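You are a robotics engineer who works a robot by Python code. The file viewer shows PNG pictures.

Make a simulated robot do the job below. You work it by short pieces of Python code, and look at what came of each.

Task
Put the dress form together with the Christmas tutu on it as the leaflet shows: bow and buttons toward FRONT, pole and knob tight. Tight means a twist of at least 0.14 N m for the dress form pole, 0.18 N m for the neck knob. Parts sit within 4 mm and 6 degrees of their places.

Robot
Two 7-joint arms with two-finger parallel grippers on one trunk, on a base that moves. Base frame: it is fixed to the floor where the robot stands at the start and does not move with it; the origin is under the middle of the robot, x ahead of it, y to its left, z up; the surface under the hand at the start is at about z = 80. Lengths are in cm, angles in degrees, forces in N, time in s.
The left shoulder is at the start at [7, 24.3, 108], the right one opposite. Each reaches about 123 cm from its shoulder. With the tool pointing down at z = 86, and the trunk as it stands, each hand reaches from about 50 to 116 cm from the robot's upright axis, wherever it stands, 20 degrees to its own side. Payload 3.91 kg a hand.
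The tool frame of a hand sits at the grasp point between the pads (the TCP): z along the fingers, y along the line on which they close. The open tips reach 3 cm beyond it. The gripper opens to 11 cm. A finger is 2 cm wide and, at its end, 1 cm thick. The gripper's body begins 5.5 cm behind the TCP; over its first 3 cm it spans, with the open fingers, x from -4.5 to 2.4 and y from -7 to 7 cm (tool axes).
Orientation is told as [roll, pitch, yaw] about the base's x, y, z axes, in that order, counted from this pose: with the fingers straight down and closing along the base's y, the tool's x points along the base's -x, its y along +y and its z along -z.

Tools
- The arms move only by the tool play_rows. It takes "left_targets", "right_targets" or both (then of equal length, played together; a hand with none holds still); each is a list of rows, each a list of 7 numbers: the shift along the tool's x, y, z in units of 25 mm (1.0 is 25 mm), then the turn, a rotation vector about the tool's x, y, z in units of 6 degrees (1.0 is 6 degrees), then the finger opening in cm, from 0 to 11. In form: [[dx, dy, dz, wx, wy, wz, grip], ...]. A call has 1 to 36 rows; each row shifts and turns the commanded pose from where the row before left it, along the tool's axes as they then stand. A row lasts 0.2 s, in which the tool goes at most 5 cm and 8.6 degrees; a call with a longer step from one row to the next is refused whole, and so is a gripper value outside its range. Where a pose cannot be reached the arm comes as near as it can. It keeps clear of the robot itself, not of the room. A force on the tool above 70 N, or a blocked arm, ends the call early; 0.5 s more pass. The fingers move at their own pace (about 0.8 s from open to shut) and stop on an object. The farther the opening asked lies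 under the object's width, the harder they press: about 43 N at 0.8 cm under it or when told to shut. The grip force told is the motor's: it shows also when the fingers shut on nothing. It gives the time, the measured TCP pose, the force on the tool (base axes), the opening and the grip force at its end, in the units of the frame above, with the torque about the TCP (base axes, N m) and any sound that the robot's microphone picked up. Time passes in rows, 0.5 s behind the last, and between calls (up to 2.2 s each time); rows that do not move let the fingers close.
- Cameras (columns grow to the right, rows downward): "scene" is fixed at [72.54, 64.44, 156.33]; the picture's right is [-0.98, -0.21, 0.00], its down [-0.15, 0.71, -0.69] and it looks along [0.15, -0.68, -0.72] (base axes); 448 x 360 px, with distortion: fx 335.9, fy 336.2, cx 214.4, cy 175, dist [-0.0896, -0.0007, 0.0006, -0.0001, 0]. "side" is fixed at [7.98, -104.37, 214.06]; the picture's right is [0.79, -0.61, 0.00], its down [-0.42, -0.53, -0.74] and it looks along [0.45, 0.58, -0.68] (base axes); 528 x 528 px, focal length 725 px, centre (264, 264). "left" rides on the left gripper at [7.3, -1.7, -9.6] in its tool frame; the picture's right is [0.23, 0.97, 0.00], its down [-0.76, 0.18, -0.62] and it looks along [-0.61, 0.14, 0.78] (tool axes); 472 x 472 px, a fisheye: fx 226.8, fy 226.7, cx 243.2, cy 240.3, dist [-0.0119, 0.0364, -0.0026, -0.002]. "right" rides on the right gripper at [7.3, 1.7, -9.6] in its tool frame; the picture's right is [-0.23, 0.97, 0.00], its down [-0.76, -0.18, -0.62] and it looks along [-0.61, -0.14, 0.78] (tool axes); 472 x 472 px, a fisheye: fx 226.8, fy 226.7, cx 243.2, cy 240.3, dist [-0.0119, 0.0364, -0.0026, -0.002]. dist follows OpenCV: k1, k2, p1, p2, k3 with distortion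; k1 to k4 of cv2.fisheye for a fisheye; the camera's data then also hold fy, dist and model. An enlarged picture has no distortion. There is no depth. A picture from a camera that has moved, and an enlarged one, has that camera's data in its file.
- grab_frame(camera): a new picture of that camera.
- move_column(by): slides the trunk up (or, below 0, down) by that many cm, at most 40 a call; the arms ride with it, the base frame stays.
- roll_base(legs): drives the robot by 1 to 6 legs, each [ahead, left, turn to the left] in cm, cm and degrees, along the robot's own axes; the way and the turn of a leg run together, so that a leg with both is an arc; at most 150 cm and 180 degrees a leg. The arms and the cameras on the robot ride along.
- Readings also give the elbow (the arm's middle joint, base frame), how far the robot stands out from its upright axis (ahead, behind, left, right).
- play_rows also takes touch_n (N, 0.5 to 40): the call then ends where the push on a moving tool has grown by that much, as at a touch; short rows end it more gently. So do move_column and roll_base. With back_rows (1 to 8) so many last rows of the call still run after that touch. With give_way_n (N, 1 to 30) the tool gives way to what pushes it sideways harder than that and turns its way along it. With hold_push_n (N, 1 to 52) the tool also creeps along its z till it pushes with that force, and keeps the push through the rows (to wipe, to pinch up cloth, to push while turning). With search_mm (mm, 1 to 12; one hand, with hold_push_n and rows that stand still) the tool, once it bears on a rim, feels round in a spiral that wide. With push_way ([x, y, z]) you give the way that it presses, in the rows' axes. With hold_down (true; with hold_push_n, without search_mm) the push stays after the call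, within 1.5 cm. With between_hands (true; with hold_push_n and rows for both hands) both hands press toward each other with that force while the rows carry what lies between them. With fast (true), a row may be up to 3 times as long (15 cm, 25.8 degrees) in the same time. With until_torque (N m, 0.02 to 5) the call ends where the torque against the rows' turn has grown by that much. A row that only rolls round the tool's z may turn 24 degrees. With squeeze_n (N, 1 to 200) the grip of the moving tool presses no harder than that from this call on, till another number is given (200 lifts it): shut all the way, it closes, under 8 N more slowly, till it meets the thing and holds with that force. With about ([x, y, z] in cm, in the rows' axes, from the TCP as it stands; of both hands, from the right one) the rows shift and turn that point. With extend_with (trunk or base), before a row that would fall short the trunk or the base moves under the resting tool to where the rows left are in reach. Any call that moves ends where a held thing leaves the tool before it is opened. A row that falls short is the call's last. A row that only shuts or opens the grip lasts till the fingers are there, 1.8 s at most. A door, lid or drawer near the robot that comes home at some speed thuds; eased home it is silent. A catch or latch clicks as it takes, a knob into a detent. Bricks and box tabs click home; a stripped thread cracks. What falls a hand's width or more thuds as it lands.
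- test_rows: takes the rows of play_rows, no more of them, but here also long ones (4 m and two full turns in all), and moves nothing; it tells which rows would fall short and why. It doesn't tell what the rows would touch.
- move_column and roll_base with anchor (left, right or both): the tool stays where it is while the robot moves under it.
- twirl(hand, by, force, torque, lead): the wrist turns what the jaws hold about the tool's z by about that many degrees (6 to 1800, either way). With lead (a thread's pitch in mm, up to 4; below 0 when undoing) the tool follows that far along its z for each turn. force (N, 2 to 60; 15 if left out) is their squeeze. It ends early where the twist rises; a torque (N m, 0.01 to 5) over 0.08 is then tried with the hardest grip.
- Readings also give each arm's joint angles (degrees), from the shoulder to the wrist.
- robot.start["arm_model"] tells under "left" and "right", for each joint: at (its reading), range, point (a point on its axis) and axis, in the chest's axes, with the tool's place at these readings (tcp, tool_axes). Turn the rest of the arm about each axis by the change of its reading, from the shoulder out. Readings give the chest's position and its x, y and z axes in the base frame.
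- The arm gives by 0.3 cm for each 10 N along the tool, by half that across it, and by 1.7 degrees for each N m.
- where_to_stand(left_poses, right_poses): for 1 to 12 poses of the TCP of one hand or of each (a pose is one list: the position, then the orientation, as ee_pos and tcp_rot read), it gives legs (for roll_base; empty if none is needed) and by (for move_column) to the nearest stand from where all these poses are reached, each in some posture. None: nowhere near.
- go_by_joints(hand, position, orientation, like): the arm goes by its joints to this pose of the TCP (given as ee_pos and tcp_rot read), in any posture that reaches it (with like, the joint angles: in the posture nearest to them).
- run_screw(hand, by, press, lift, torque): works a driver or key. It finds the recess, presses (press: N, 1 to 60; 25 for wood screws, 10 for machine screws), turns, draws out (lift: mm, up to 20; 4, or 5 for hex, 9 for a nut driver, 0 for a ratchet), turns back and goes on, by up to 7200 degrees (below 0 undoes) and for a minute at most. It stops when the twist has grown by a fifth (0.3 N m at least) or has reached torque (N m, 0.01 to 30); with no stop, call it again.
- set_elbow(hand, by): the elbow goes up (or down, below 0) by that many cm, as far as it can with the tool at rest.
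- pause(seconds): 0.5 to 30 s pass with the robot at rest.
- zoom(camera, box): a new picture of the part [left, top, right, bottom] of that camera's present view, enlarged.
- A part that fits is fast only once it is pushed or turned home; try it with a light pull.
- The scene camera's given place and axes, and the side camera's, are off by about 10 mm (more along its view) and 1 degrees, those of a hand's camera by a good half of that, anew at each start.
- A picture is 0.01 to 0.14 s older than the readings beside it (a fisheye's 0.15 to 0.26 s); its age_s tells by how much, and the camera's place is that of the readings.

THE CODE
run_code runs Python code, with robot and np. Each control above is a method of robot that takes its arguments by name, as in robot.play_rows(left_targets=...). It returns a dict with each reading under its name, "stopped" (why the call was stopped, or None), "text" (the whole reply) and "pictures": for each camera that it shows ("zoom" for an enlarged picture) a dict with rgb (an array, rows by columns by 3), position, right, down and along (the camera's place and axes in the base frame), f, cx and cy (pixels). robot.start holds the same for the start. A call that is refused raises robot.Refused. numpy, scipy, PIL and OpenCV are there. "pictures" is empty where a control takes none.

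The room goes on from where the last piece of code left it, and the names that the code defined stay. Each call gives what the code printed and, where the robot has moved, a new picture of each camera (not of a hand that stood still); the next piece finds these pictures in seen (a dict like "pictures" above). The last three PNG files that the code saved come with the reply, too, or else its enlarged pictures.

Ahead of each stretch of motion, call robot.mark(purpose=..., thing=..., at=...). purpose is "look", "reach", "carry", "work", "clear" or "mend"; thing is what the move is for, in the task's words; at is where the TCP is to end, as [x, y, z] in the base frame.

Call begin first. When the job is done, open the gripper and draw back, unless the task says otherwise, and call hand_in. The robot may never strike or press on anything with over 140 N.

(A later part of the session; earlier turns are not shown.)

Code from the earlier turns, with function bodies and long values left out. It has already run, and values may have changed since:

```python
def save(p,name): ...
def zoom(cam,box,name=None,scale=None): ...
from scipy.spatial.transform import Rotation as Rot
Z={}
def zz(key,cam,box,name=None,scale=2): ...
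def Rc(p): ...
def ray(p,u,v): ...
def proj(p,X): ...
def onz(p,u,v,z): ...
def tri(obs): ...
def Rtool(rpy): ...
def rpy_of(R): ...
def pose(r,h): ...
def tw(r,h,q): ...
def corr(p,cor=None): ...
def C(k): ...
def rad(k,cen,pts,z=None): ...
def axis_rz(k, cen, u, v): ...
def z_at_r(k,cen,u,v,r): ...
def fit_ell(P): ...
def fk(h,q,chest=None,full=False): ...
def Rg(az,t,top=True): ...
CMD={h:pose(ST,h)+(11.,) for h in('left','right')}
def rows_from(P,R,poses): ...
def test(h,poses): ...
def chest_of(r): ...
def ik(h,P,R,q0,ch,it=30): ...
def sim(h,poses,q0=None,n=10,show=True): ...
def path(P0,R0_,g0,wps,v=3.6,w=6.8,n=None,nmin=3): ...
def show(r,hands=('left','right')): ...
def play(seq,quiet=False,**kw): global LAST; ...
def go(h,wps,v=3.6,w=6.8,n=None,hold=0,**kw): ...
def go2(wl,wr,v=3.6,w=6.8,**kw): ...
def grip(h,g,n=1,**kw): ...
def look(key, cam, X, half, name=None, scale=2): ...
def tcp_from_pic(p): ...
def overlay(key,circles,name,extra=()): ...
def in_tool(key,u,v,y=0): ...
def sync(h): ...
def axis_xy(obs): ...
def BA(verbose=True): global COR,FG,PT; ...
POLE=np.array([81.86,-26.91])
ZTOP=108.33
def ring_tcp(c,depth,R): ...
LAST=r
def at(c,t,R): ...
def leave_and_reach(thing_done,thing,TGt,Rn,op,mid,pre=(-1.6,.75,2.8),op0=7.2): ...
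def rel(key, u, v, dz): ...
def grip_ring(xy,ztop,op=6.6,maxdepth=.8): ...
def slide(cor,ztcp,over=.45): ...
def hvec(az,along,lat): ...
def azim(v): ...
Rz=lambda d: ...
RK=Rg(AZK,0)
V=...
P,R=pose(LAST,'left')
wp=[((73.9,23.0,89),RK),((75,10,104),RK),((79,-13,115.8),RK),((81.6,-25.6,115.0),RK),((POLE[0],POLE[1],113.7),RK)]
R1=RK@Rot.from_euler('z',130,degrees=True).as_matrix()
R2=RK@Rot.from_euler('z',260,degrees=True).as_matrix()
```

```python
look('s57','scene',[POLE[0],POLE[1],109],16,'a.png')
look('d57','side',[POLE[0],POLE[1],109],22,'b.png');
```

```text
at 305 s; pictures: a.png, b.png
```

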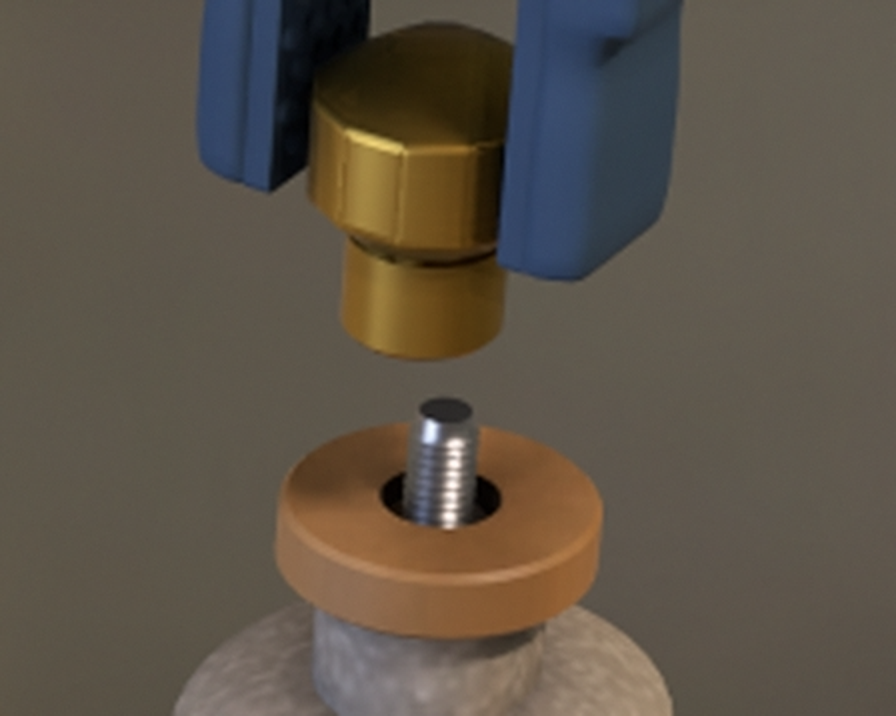

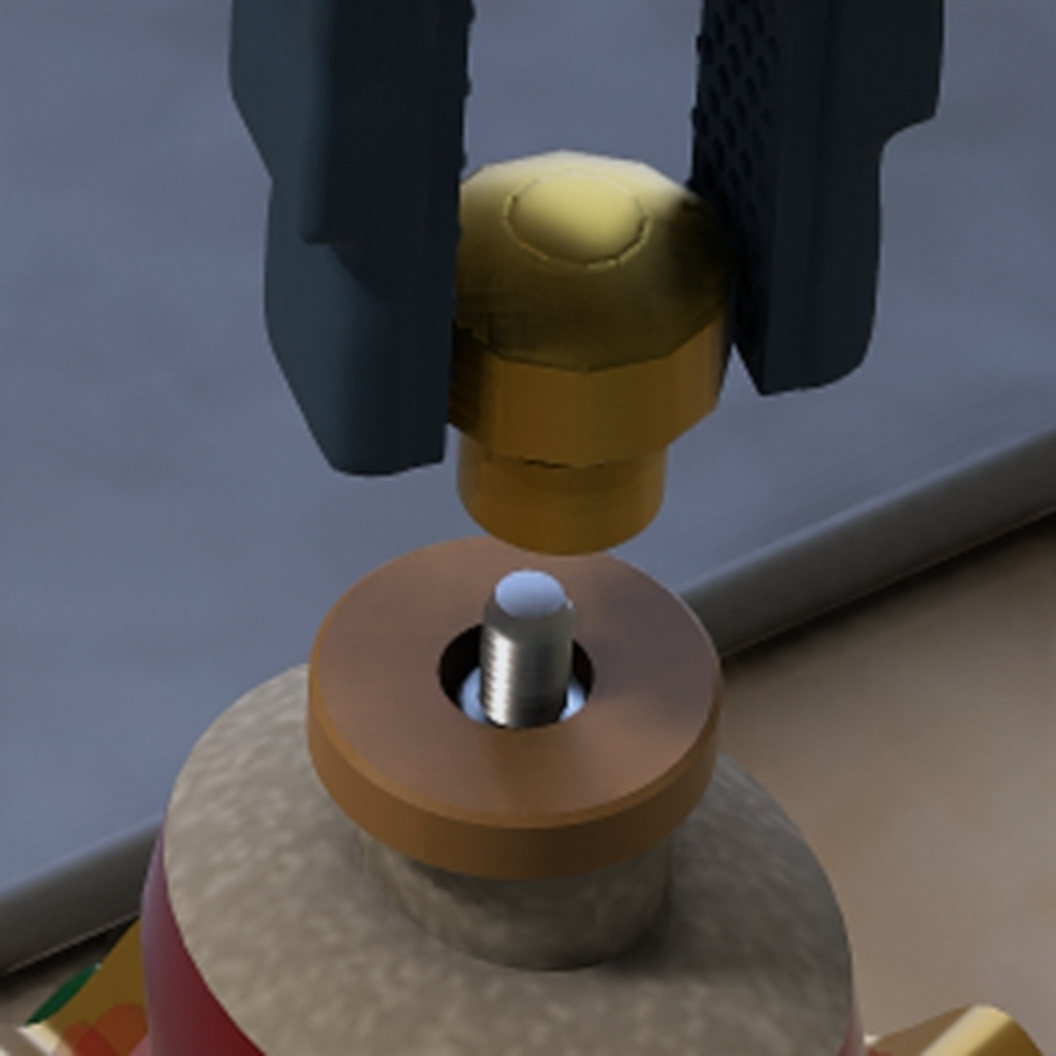

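```python
K,e=tri([(C('s57'),423,322),(C('d57'),560.5,482)]); S,e2=tri([(C('s57'),446,411),(C('d57'),530,594)])
print(K,e,S,e2,K-S)
P,R=pose(LAST,'left'); print(P,K-P)
# hand camera: stud at the shoulder level
print(rel('l57',453,345,107.0-(K[2]+4.44)))
V2=[(478,484),(587,503),(668,573),(697,665),(672,748),(596,808),(497,832),(397,815),(318,762),(285,680),(302,585),(368,520)]
pts=np.array([rel('l57',u,v,-1.8) for u,v in V2]); print(pts.mean(0))
# knob tilt from side: top centre
Tp=onz(C('d57'),577,215,K[2]+3.15); print(Tp-K)
```

```text
[ 82.201 -26.827 109.413] [0.01, 0.01] [ 81.86  -26.912 108.344] [0.01, 0.01] [0.341 0.085 1.069]
[ 82.14 -26.73 113.95] [ 0.061 -0.097 -4.537]
[-0.367 -0.011 -6.853]
[-0.005  0.006 -1.8  ]
[0.028 0.033 3.15 ]
at 305 s; pictures: none, as the robot has not moved
```

```python
sync('left'); P,R,_=CMD['left']
r=go('left',[(P+np.array([-0.28,-0.06,-0.8]),RK,0)],n=4,hold=1)
look('s58','scene',[POLE[0],POLE[1],109],16,'a.png')
look('d58','side',[POLE[0],POLE[1],109],22,'b.png');
```

```text
t 305.7 stopped: None
left pos [ 81.81 -26.69 113.16] err [-0.05  0.1   0.01] [-0.1  0.2  0.1] F [-0.1, -0.1, -1.0] T [0.03, 0.02, 0.0] open 2.7 grip 16.4 
   q [104.9, -1.2, -94.7, 68.5, -74.6, 90.2, 137.0] elbow [59.37, 19.32, 131.44]
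{"left joints allow a turn about the tool's z of": [300.0, -40.0], 'robot x, y, heading': [-0.08, -0.12, -0.1], 'chest position': [1.31, -0.61, 117.8]}
at 306 s; pictures: scene, left, side, a.png, b.png
```

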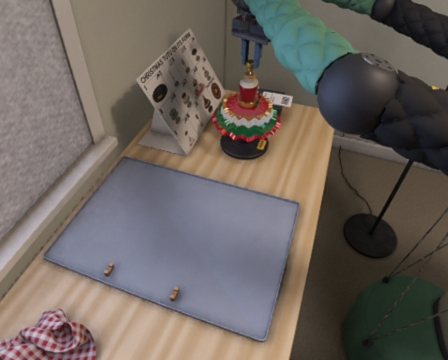

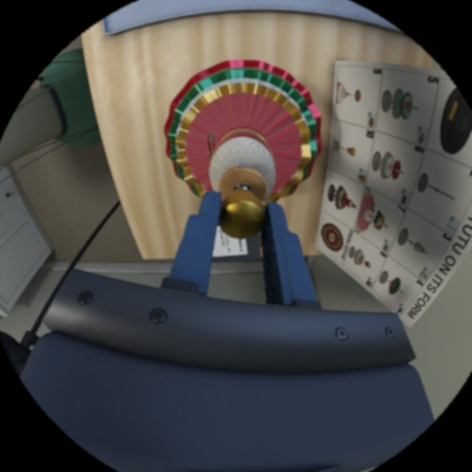

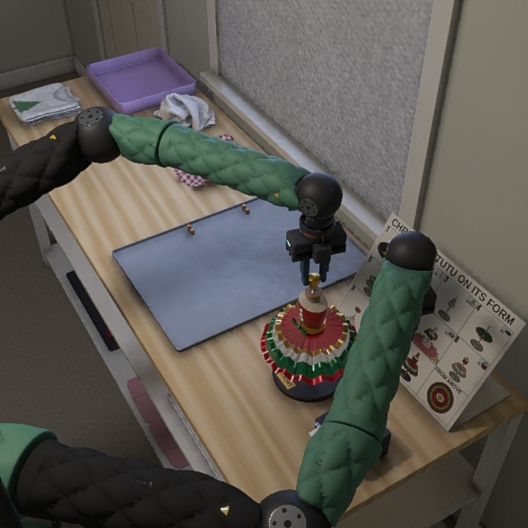

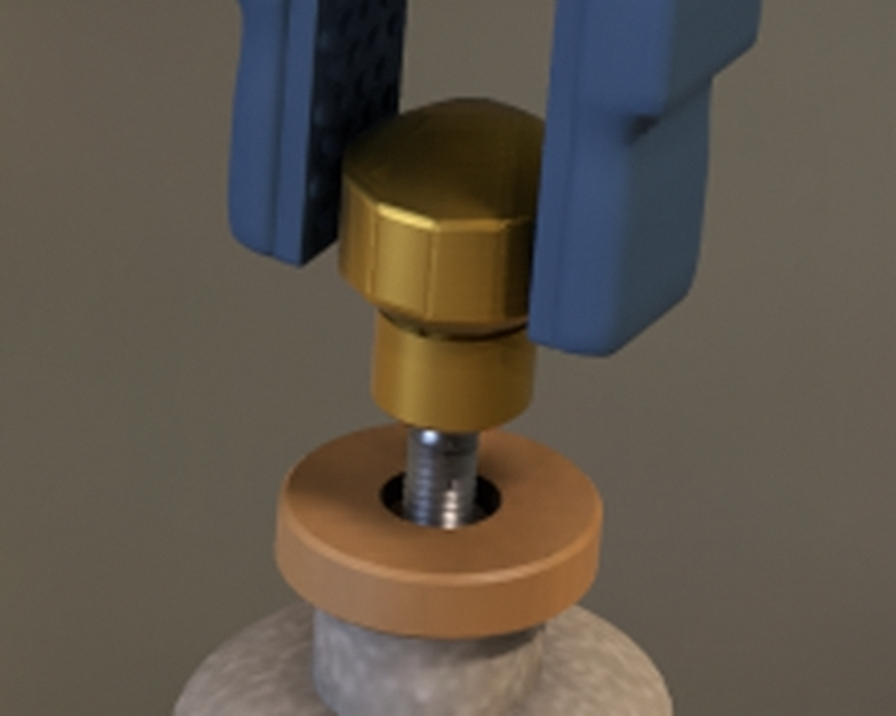

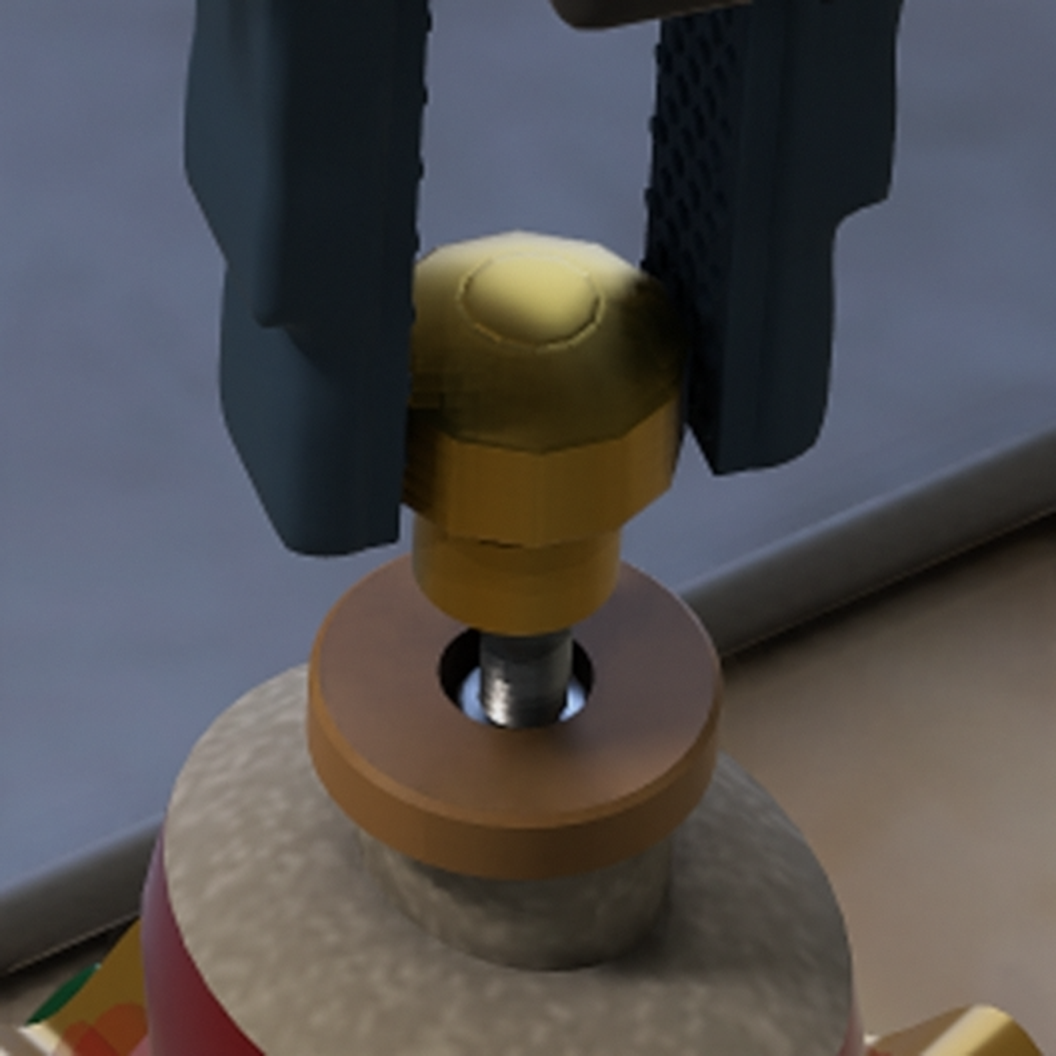

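```python
K,e=tri([(C('s58'),453.5,395),(C('d58'),515.5,562)]); print(K,e,K-S)
```

```text
[ 81.792 -26.756 108.637] [0.01, 0.01] [-0.068  0.157  0.293]
at 306 s; pictures: none, as the robot has not moved
```

```python
sync('left'); P,R,_=CMD['left']
d=np.array([0.055,-0.14,0])
seq=[(P+d*0.6+[0,0,-0.04],R,0),(P+d+[0,0,-0.1],R,0)]+[(P+d+[0,0,-0.1-0.09*i],R,0) for i in range(1,10)]
r=play({'left':seq},touch_n=3)
look('s59','scene',[POLE[0],POLE[1],109],16,'a.png')
look('d59','side',[POLE[0],POLE[1],109],22,'b.png');
```

```text
t 308.4 stopped: stopped in row 11 (left hand): the force on the tool changed by as much as was asked; the commanded pose now lies on the row's line, as far along as the tool got
left pos [ 81.75 -26.81 112.41] err [0. 0. 0.] [0. 0. 0.] F [1.4, 1.9, -0.4] T [0.1, -0.03, 0.0] open 2.7 grip 16.6 
   q [104.7, -1.5, -95.2, 68.6, -75.2, 89.8, 137.3] elbow [59.4, 19.13, 131.15]
{"left joints allow a turn about the tool's z of": [300.0, -40.0], 'robot x, y, heading': [-0.08, -0.12, -0.1], 'chest position': [1.34, -0.57, 117.8], 'stopped in row 11 (left hand)': "the force on the tool changed by as much as was asked; the commanded pose now lies on the row's line, as far along as the tool got"}
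at 308 s; pictures: scene, left, side, a.png, b.png
```

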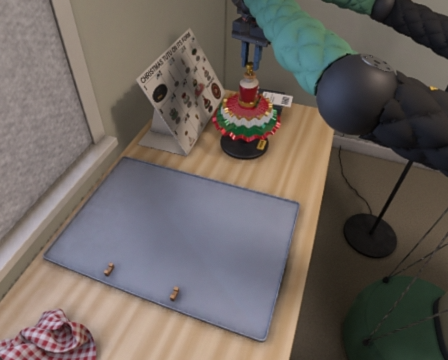

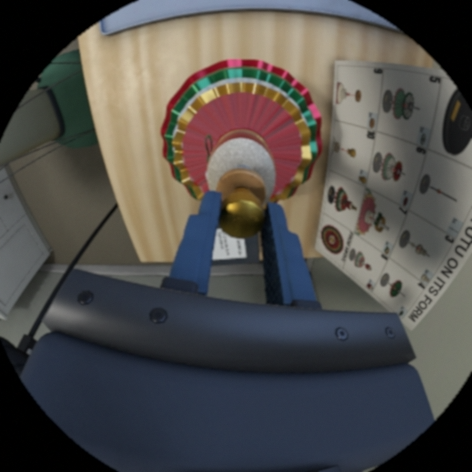

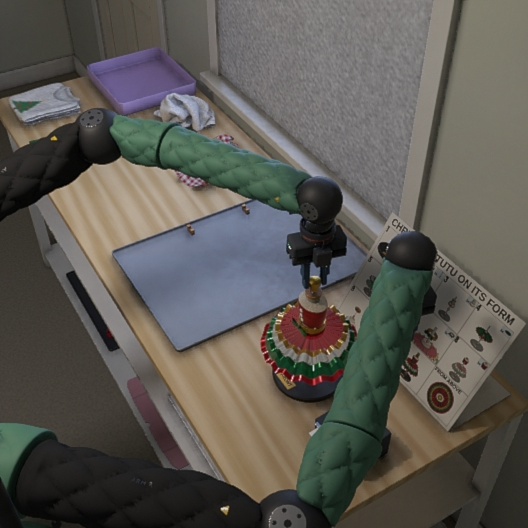

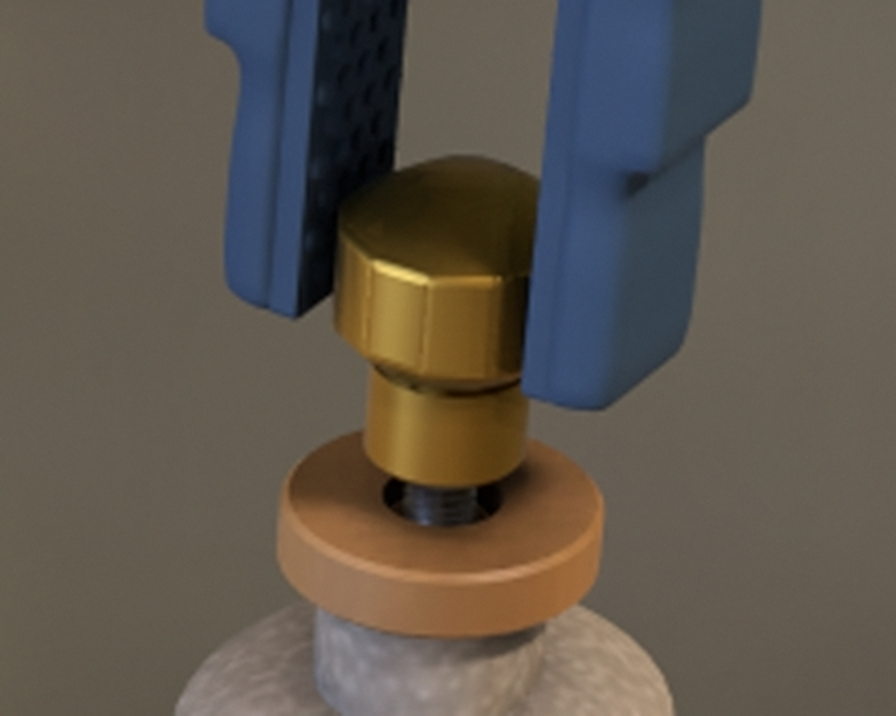

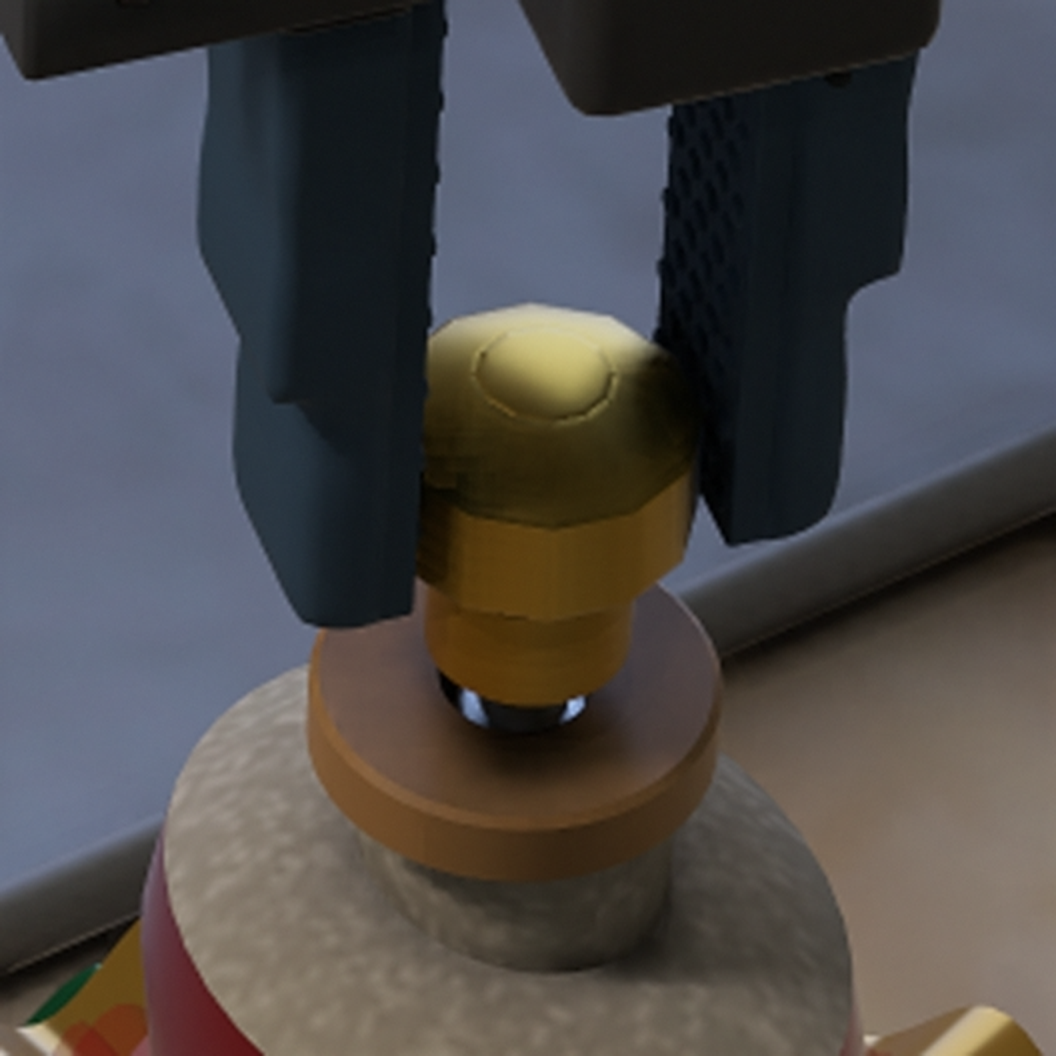

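```python
K,e=tri([(C('s59'),446,450),(C('d59'),529,633)]); print(K,e,K-S)
robot.mark(purpose='work',thing='neck knob',at=[POLE[0],POLE[1],111.7])
P,R=pose(LAST,'left'); dl=R.T@np.array([0.03,0.04,0])/2.5
rows=[[dl[0],dl[1],0,0,0,0,0],[0,0,0,0,0,1,0],[0,0,0,0,0,2,0]]+[[0,0,0,0,0,3,0]]*13+[[0,0,0,0,0,2,0],[0,0,0,0,0,1,0]]
r=robot.play_rows(left_targets=rows,hold_push_n=4,until_torque=0.15); LAST=r; CMD['left']=pose(r,'left')+(0,)
print(r['text'])
look('s60','scene',[POLE[0],POLE[1],109],16,'a.png')
look('d60','side',[POLE[0],POLE[1],109],22,'b.png');
```

```text
[ 81.84  -26.933 107.88 ] [0.01, 0.01] [-0.02  -0.021 -0.464]
time: 312.7
left_ee_pos: [81.75, -26.9, 112.31]
left_tcp_rot: [-0.1, -0.1, -22.4]
left_wrist_force: [-1.4, 3.0, 4.7]
left_torque: [-0.02, -0.04, 0.03]
left_opening: 2.7
left_grip_force: 16.7
left_joint angles: [97.7, -1.5, -84.7, 68.4, -85.2, 97.0, -131.9]
left_elbow: [60.34, 19.02, 125.31]
right_ee_pos: [84.0, -48.04, 112.04]
right_tcp_rot: [0.0, 0.1, -111.9]
right_wrist_force: [0.4, 0.8, 0.6]
right_torque: [0.01, 0.0, -0.01]
right_opening: 4.44
right_grip_force: 0.1
right_joint angles: [91.1, 57.9, -76.1, 87.5, -90.5, 104.4, -38.5]
right_elbow: [38.79, -68.02, 119.4]
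left joints allow a turn about the tool's z of: [30.0, -310.0]
trunk travel left (down, up): [-62.4, 31.6]
robot x, y, heading: [-0.08, -0.12, -0.1]
stands out: [90.7, 27.0, 30.7, 77.4]
chest position: [1.23, -0.5, 117.76]
chest axes: [[0.9999, 0.0001, -0.0104], [0.0, 1.0, 0.0045], [0.0104, -0.0045, 0.9999]]
at 313 s; pictures: scene, left, side, a.png, b.png
```

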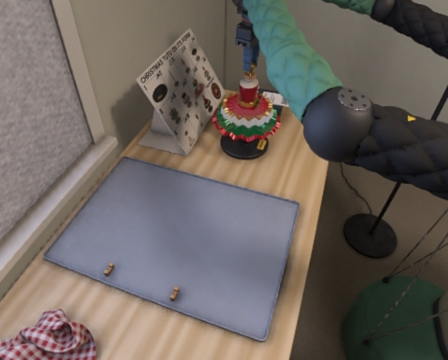

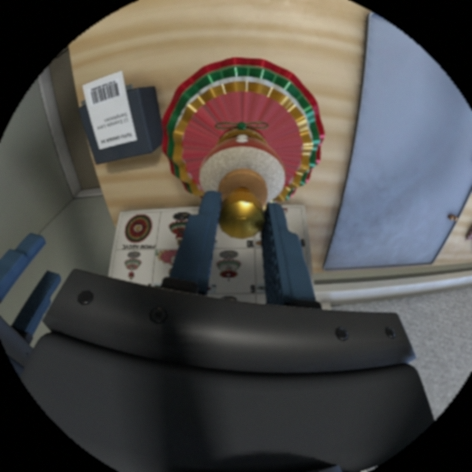

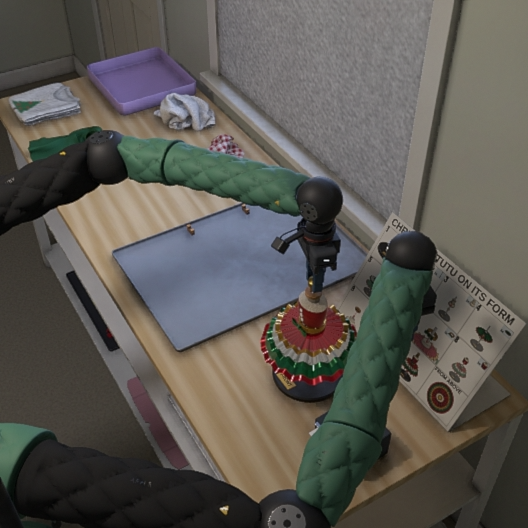

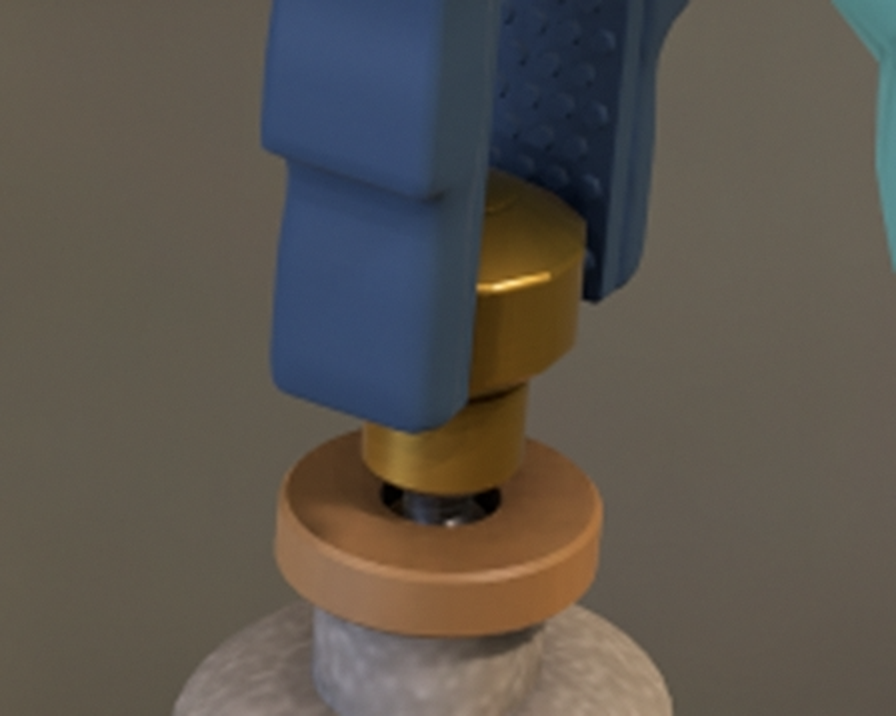

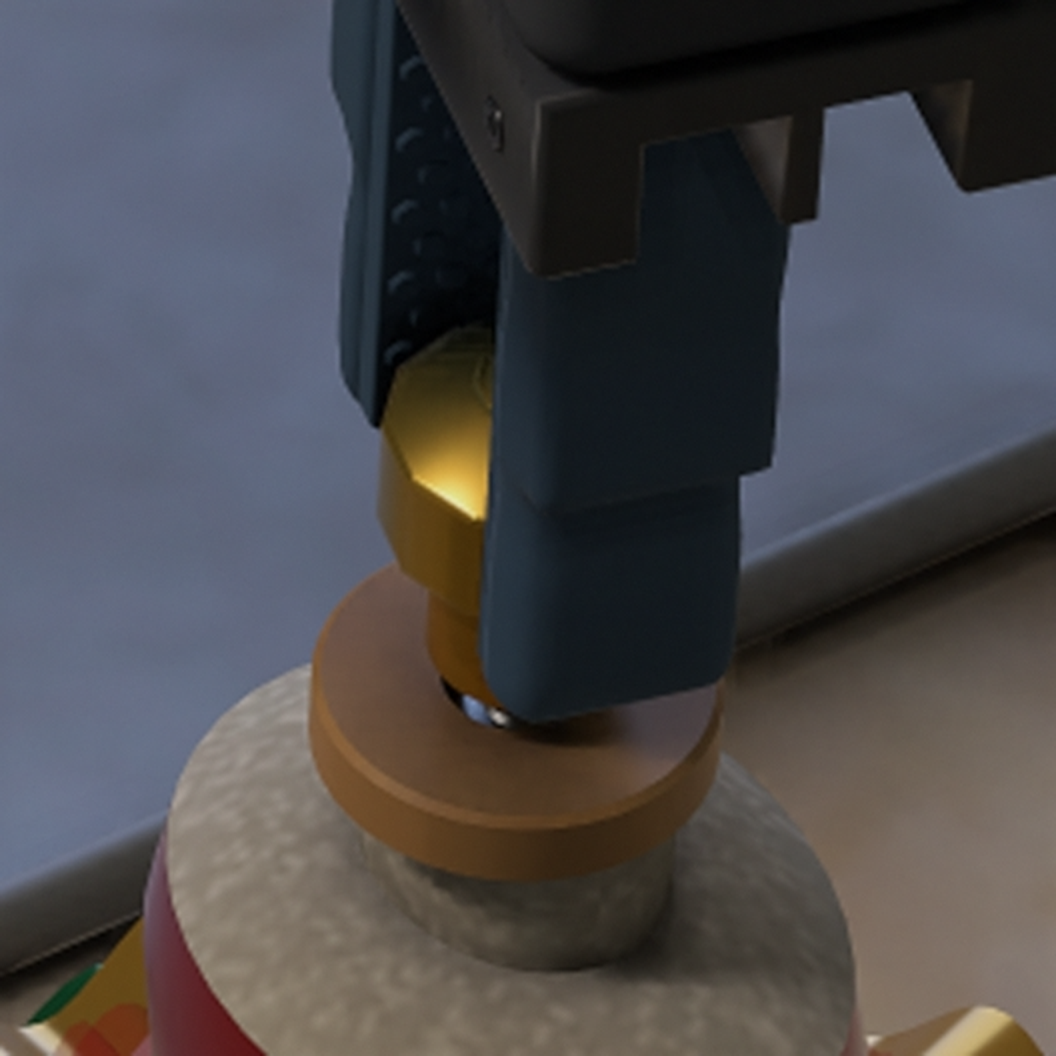

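```python
print('cap top',tri([(C('s57r'),440,498),(C('d57r'),516,673)]))
r=robot.twirl(hand='left',by=1800,force=15,torque=0.07,lead=1.25); LAST=r; CMD['left']=pose(r,'left')+(r['left_opening'],)
print(r['text'])
look('s61','scene',[POLE[0],POLE[1],109],16,'a.png')
look('d61','side',[POLE[0],POLE[1],109],22,'b.png');
```

```text
cap top (array([ 81.831, -26.836, 107.338]), [0.01, 0.01])
time: 380.6
left_ee_pos: [81.73, -26.91, 112.08]
left_tcp_rot: [-0.1, -0.5, -33.4]
left_wrist_force: [0.2, 0.7, -0.3]
left_mean force: [0.25, -0.34, 0.07]
left_torque: [0.02, -0.03, -0.04]
left_opening: 4.22
left_grip_force: 0.2
left_joint angles: [97.1, -1.4, -83.9, 68.7, -86.2, 97.1, -142.6]
left_elbow: [60.84, 19.16, 125.16]
right_ee_pos: [84.02, -48.05, 112.02]
right_tcp_rot: [-0.1, 0.1, -111.9]
right_wrist_force: [0.4, 0.6, -0.1]
right_mean force: [-0.05, 0.01, -0.13]
right_torque: [-0.04, 0.01, 0.04]
right_opening: 4.44
right_grip_force: 0.1
right_joint angles: [91.1, 57.9, -76.1, 87.6, -90.5, 104.4, -38.4]
right_elbow: [38.79, -68.02, 119.4]
trunk travel left (down, up): [-62.4, 31.6]
robot x, y, heading: [-0.08, -0.12, -0.1]
stands out: [90.7, 27.0, 30.7, 77.5]
chest position: [1.32, -0.64, 117.88]
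chest axes: [[0.9999, 0.0, -0.011], [0.0, 1.0, 0.005], [0.011, -0.005, 0.9999]]
fingers rolled: 1090.0
strokes: 7
at 381 s; pictures: scene, left, side, a.png, b.png
```

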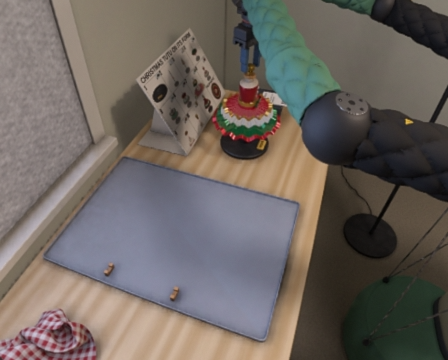

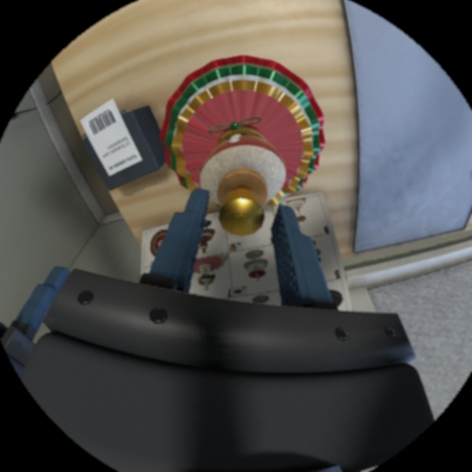

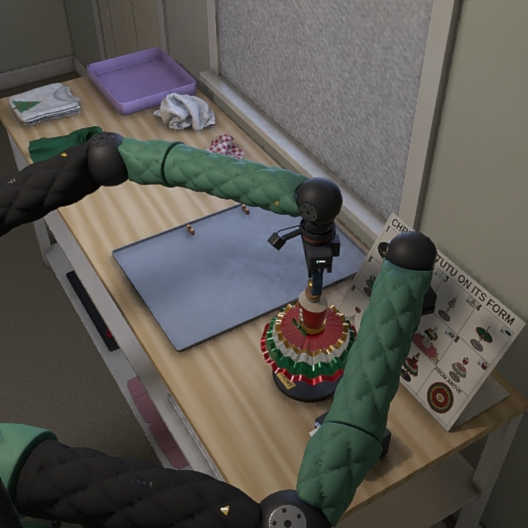

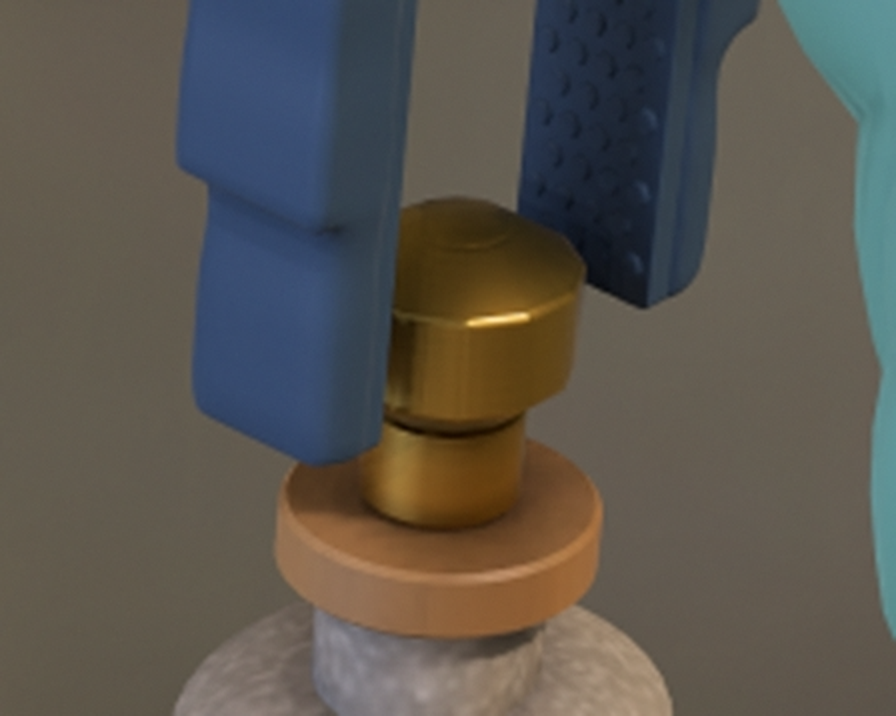

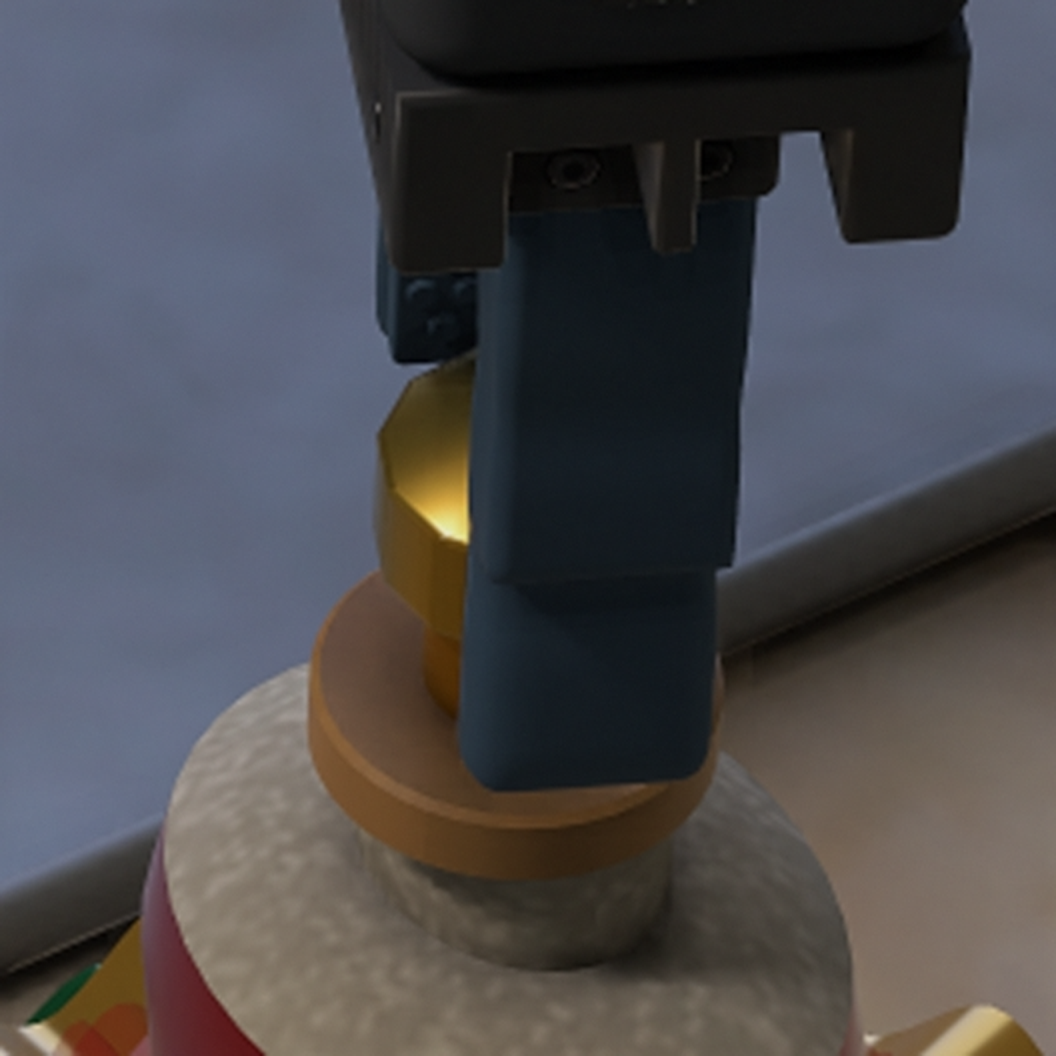

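```python
g=4.2
rows=[[0,0,0.03,0,0,-1.25,g],[0,0,0,0,0,-2.5,g]]+[[0,0,0,0,0,-3.75,g]]*10+[[0,0,0,0,0,-2.5,g],[0,0,0.03,0,0,-1.25,g]]
print(sum(x[5] for x in rows)*6)
r=robot.play_rows(left_targets=rows); LAST=r; CMD['left']=pose(r,'left')+(g,); show(r,('left',))
P,R=pose(r,'left')
look('l62','left',[P[0],P[1],P[2]-2.1],40,'c.png')
look('s62','scene',[POLE[0],POLE[1],109],16,'a.png')
look('d62','side',[POLE[0],POLE[1],109],22,'b.png')
print([k for k in robot.grab_frame(camera='left').keys()])
```

```text
-270.0
t 384.0 stopped: None
left pos [ 81.85 -26.89 111.94] err [0. 0. 0.] [0. 0. 0.] F [0.8, 0.3, -0.1] T [-0.01, 0.01, 0.04] open 4.22 grip 0.0 
   q [101.9, -1.2, -91.6, 68.5, -78.5, 91.8, 126.8] elbow [59.69, 19.5, 128.67]
{"left joints allow a turn about the tool's z of": [290.0, -50.0], 'robot x, y, heading': [-0.08, -0.12, -0.1], 'chest position': [1.32, -0.63, 117.88]}
['stopped', 'text', 'taken', 'pictures']
at 384 s; pictures: scene, left, side, c.png, a.png, b.png
```

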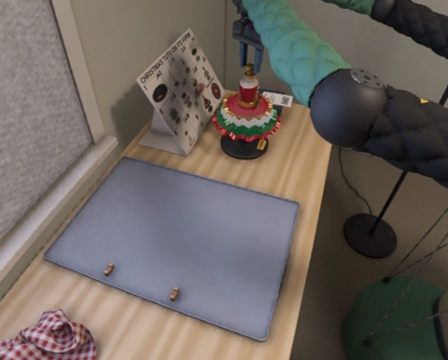

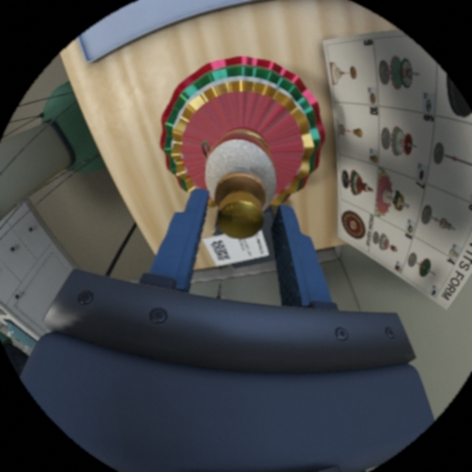

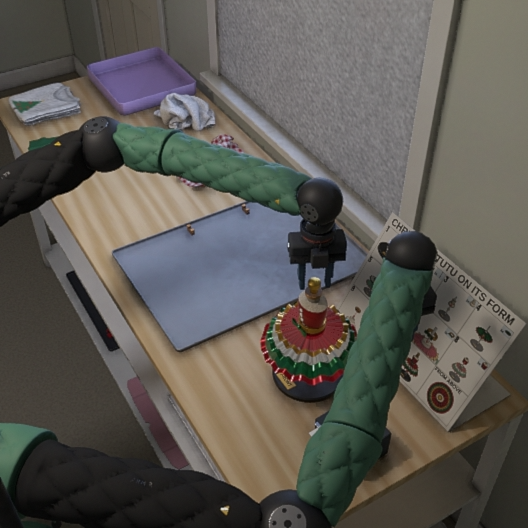

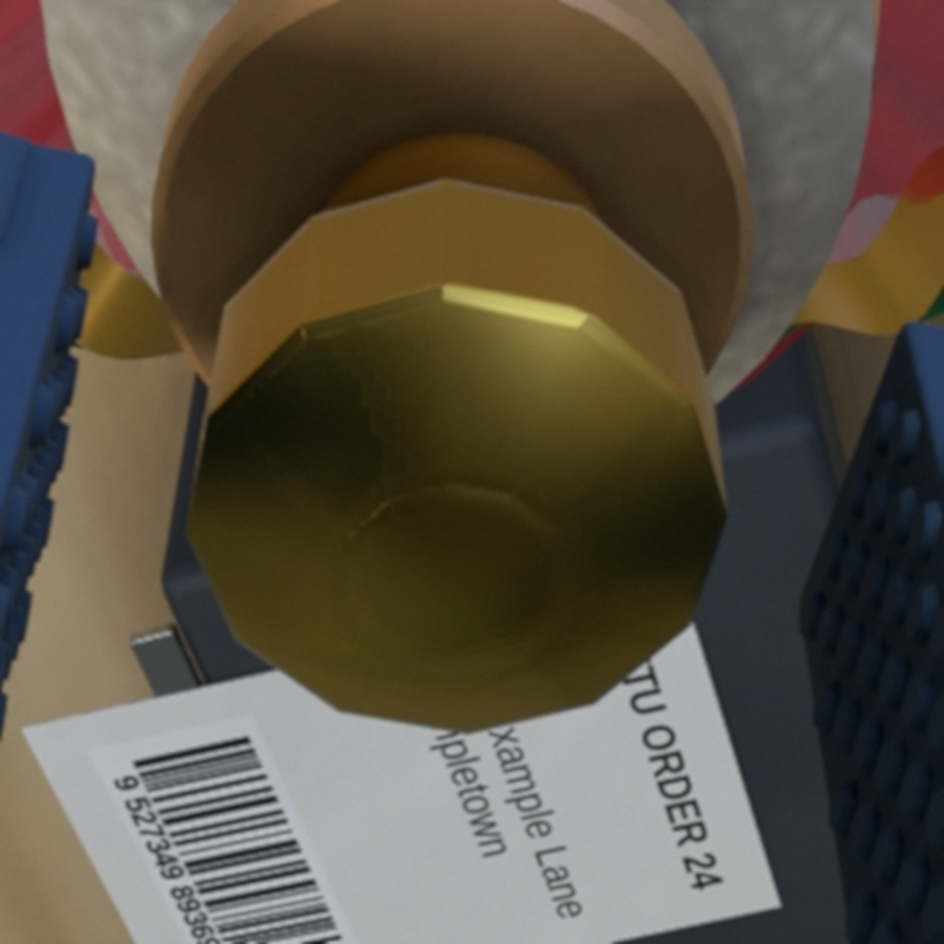

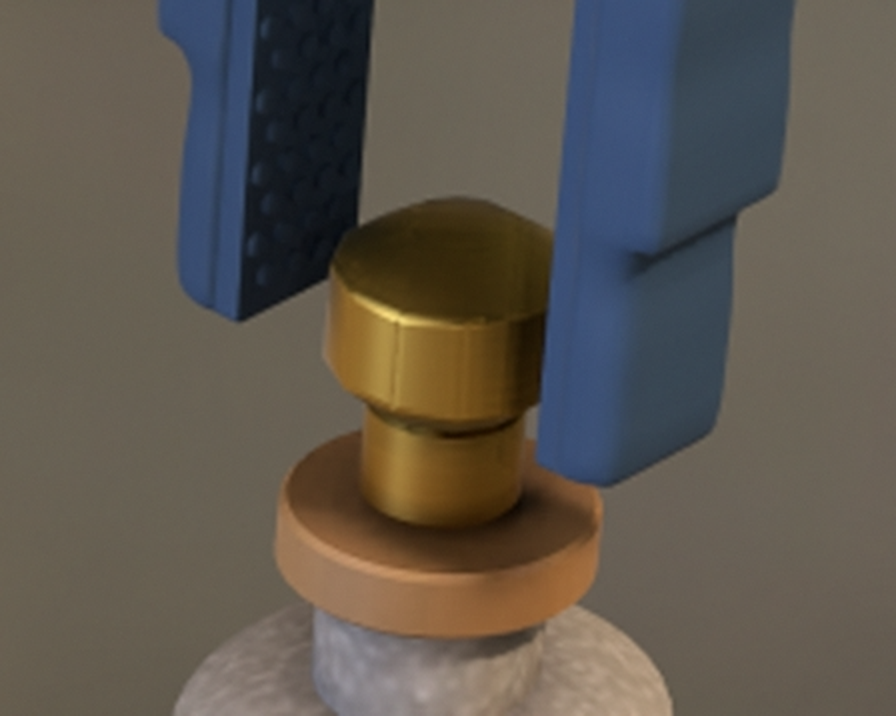

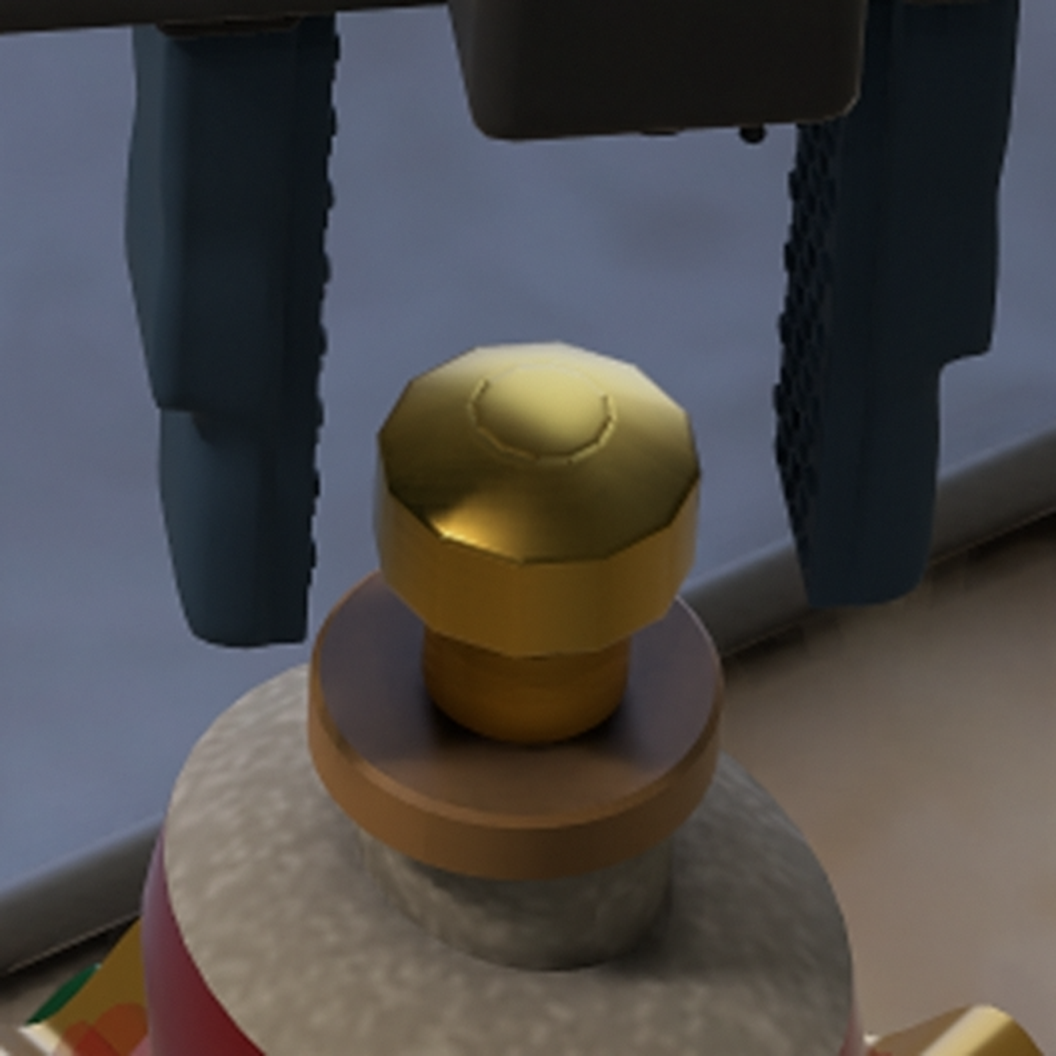

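```python
V3=[(443,285),(587,316),(692,405),(728,515),(693,622),(593,703),(467,732),(337,711),(235,641),(188,530),(208,415),(302,328)]
P,R=pose(LAST,'left')
for dz in(-1.75,-1.8,-1.85):
    pts=np.array([rel('l62',u,v,dz) for u,v in V3]); c=pts.mean(0); print(dz,c,R.T@c,np.linalg.norm(pts-c,axis=1).mean())
K,e=tri([(C('s62'),441,491),(C('d62'),525.5,672)]); print(K,e)
look('s62b','scene',[POLE[0],POLE[1],103.5],28,'a.png')
look('d62b','side',[POLE[0],POLE[1],103.5],35,'b.png')
look('s62l','scene',[76,-25.5,81.7],14,'c.png');
```

```text
-1.75 [-0.052  0.034 -1.75 ] [ 0.016 -0.068  1.75 ] 1.3771694706342714
-1.8 [-0.065  0.002 -1.8  ] [-0.018 -0.062  1.8  ] 1.38352104767662
-1.85 [-0.077 -0.03  -1.85 ] [-0.051 -0.055  1.85 ] 1.389872624718964
[ 81.849 -26.918 107.389] [0.0, 0.0]
at 384 s; pictures: a.png, b.png, c.png
```

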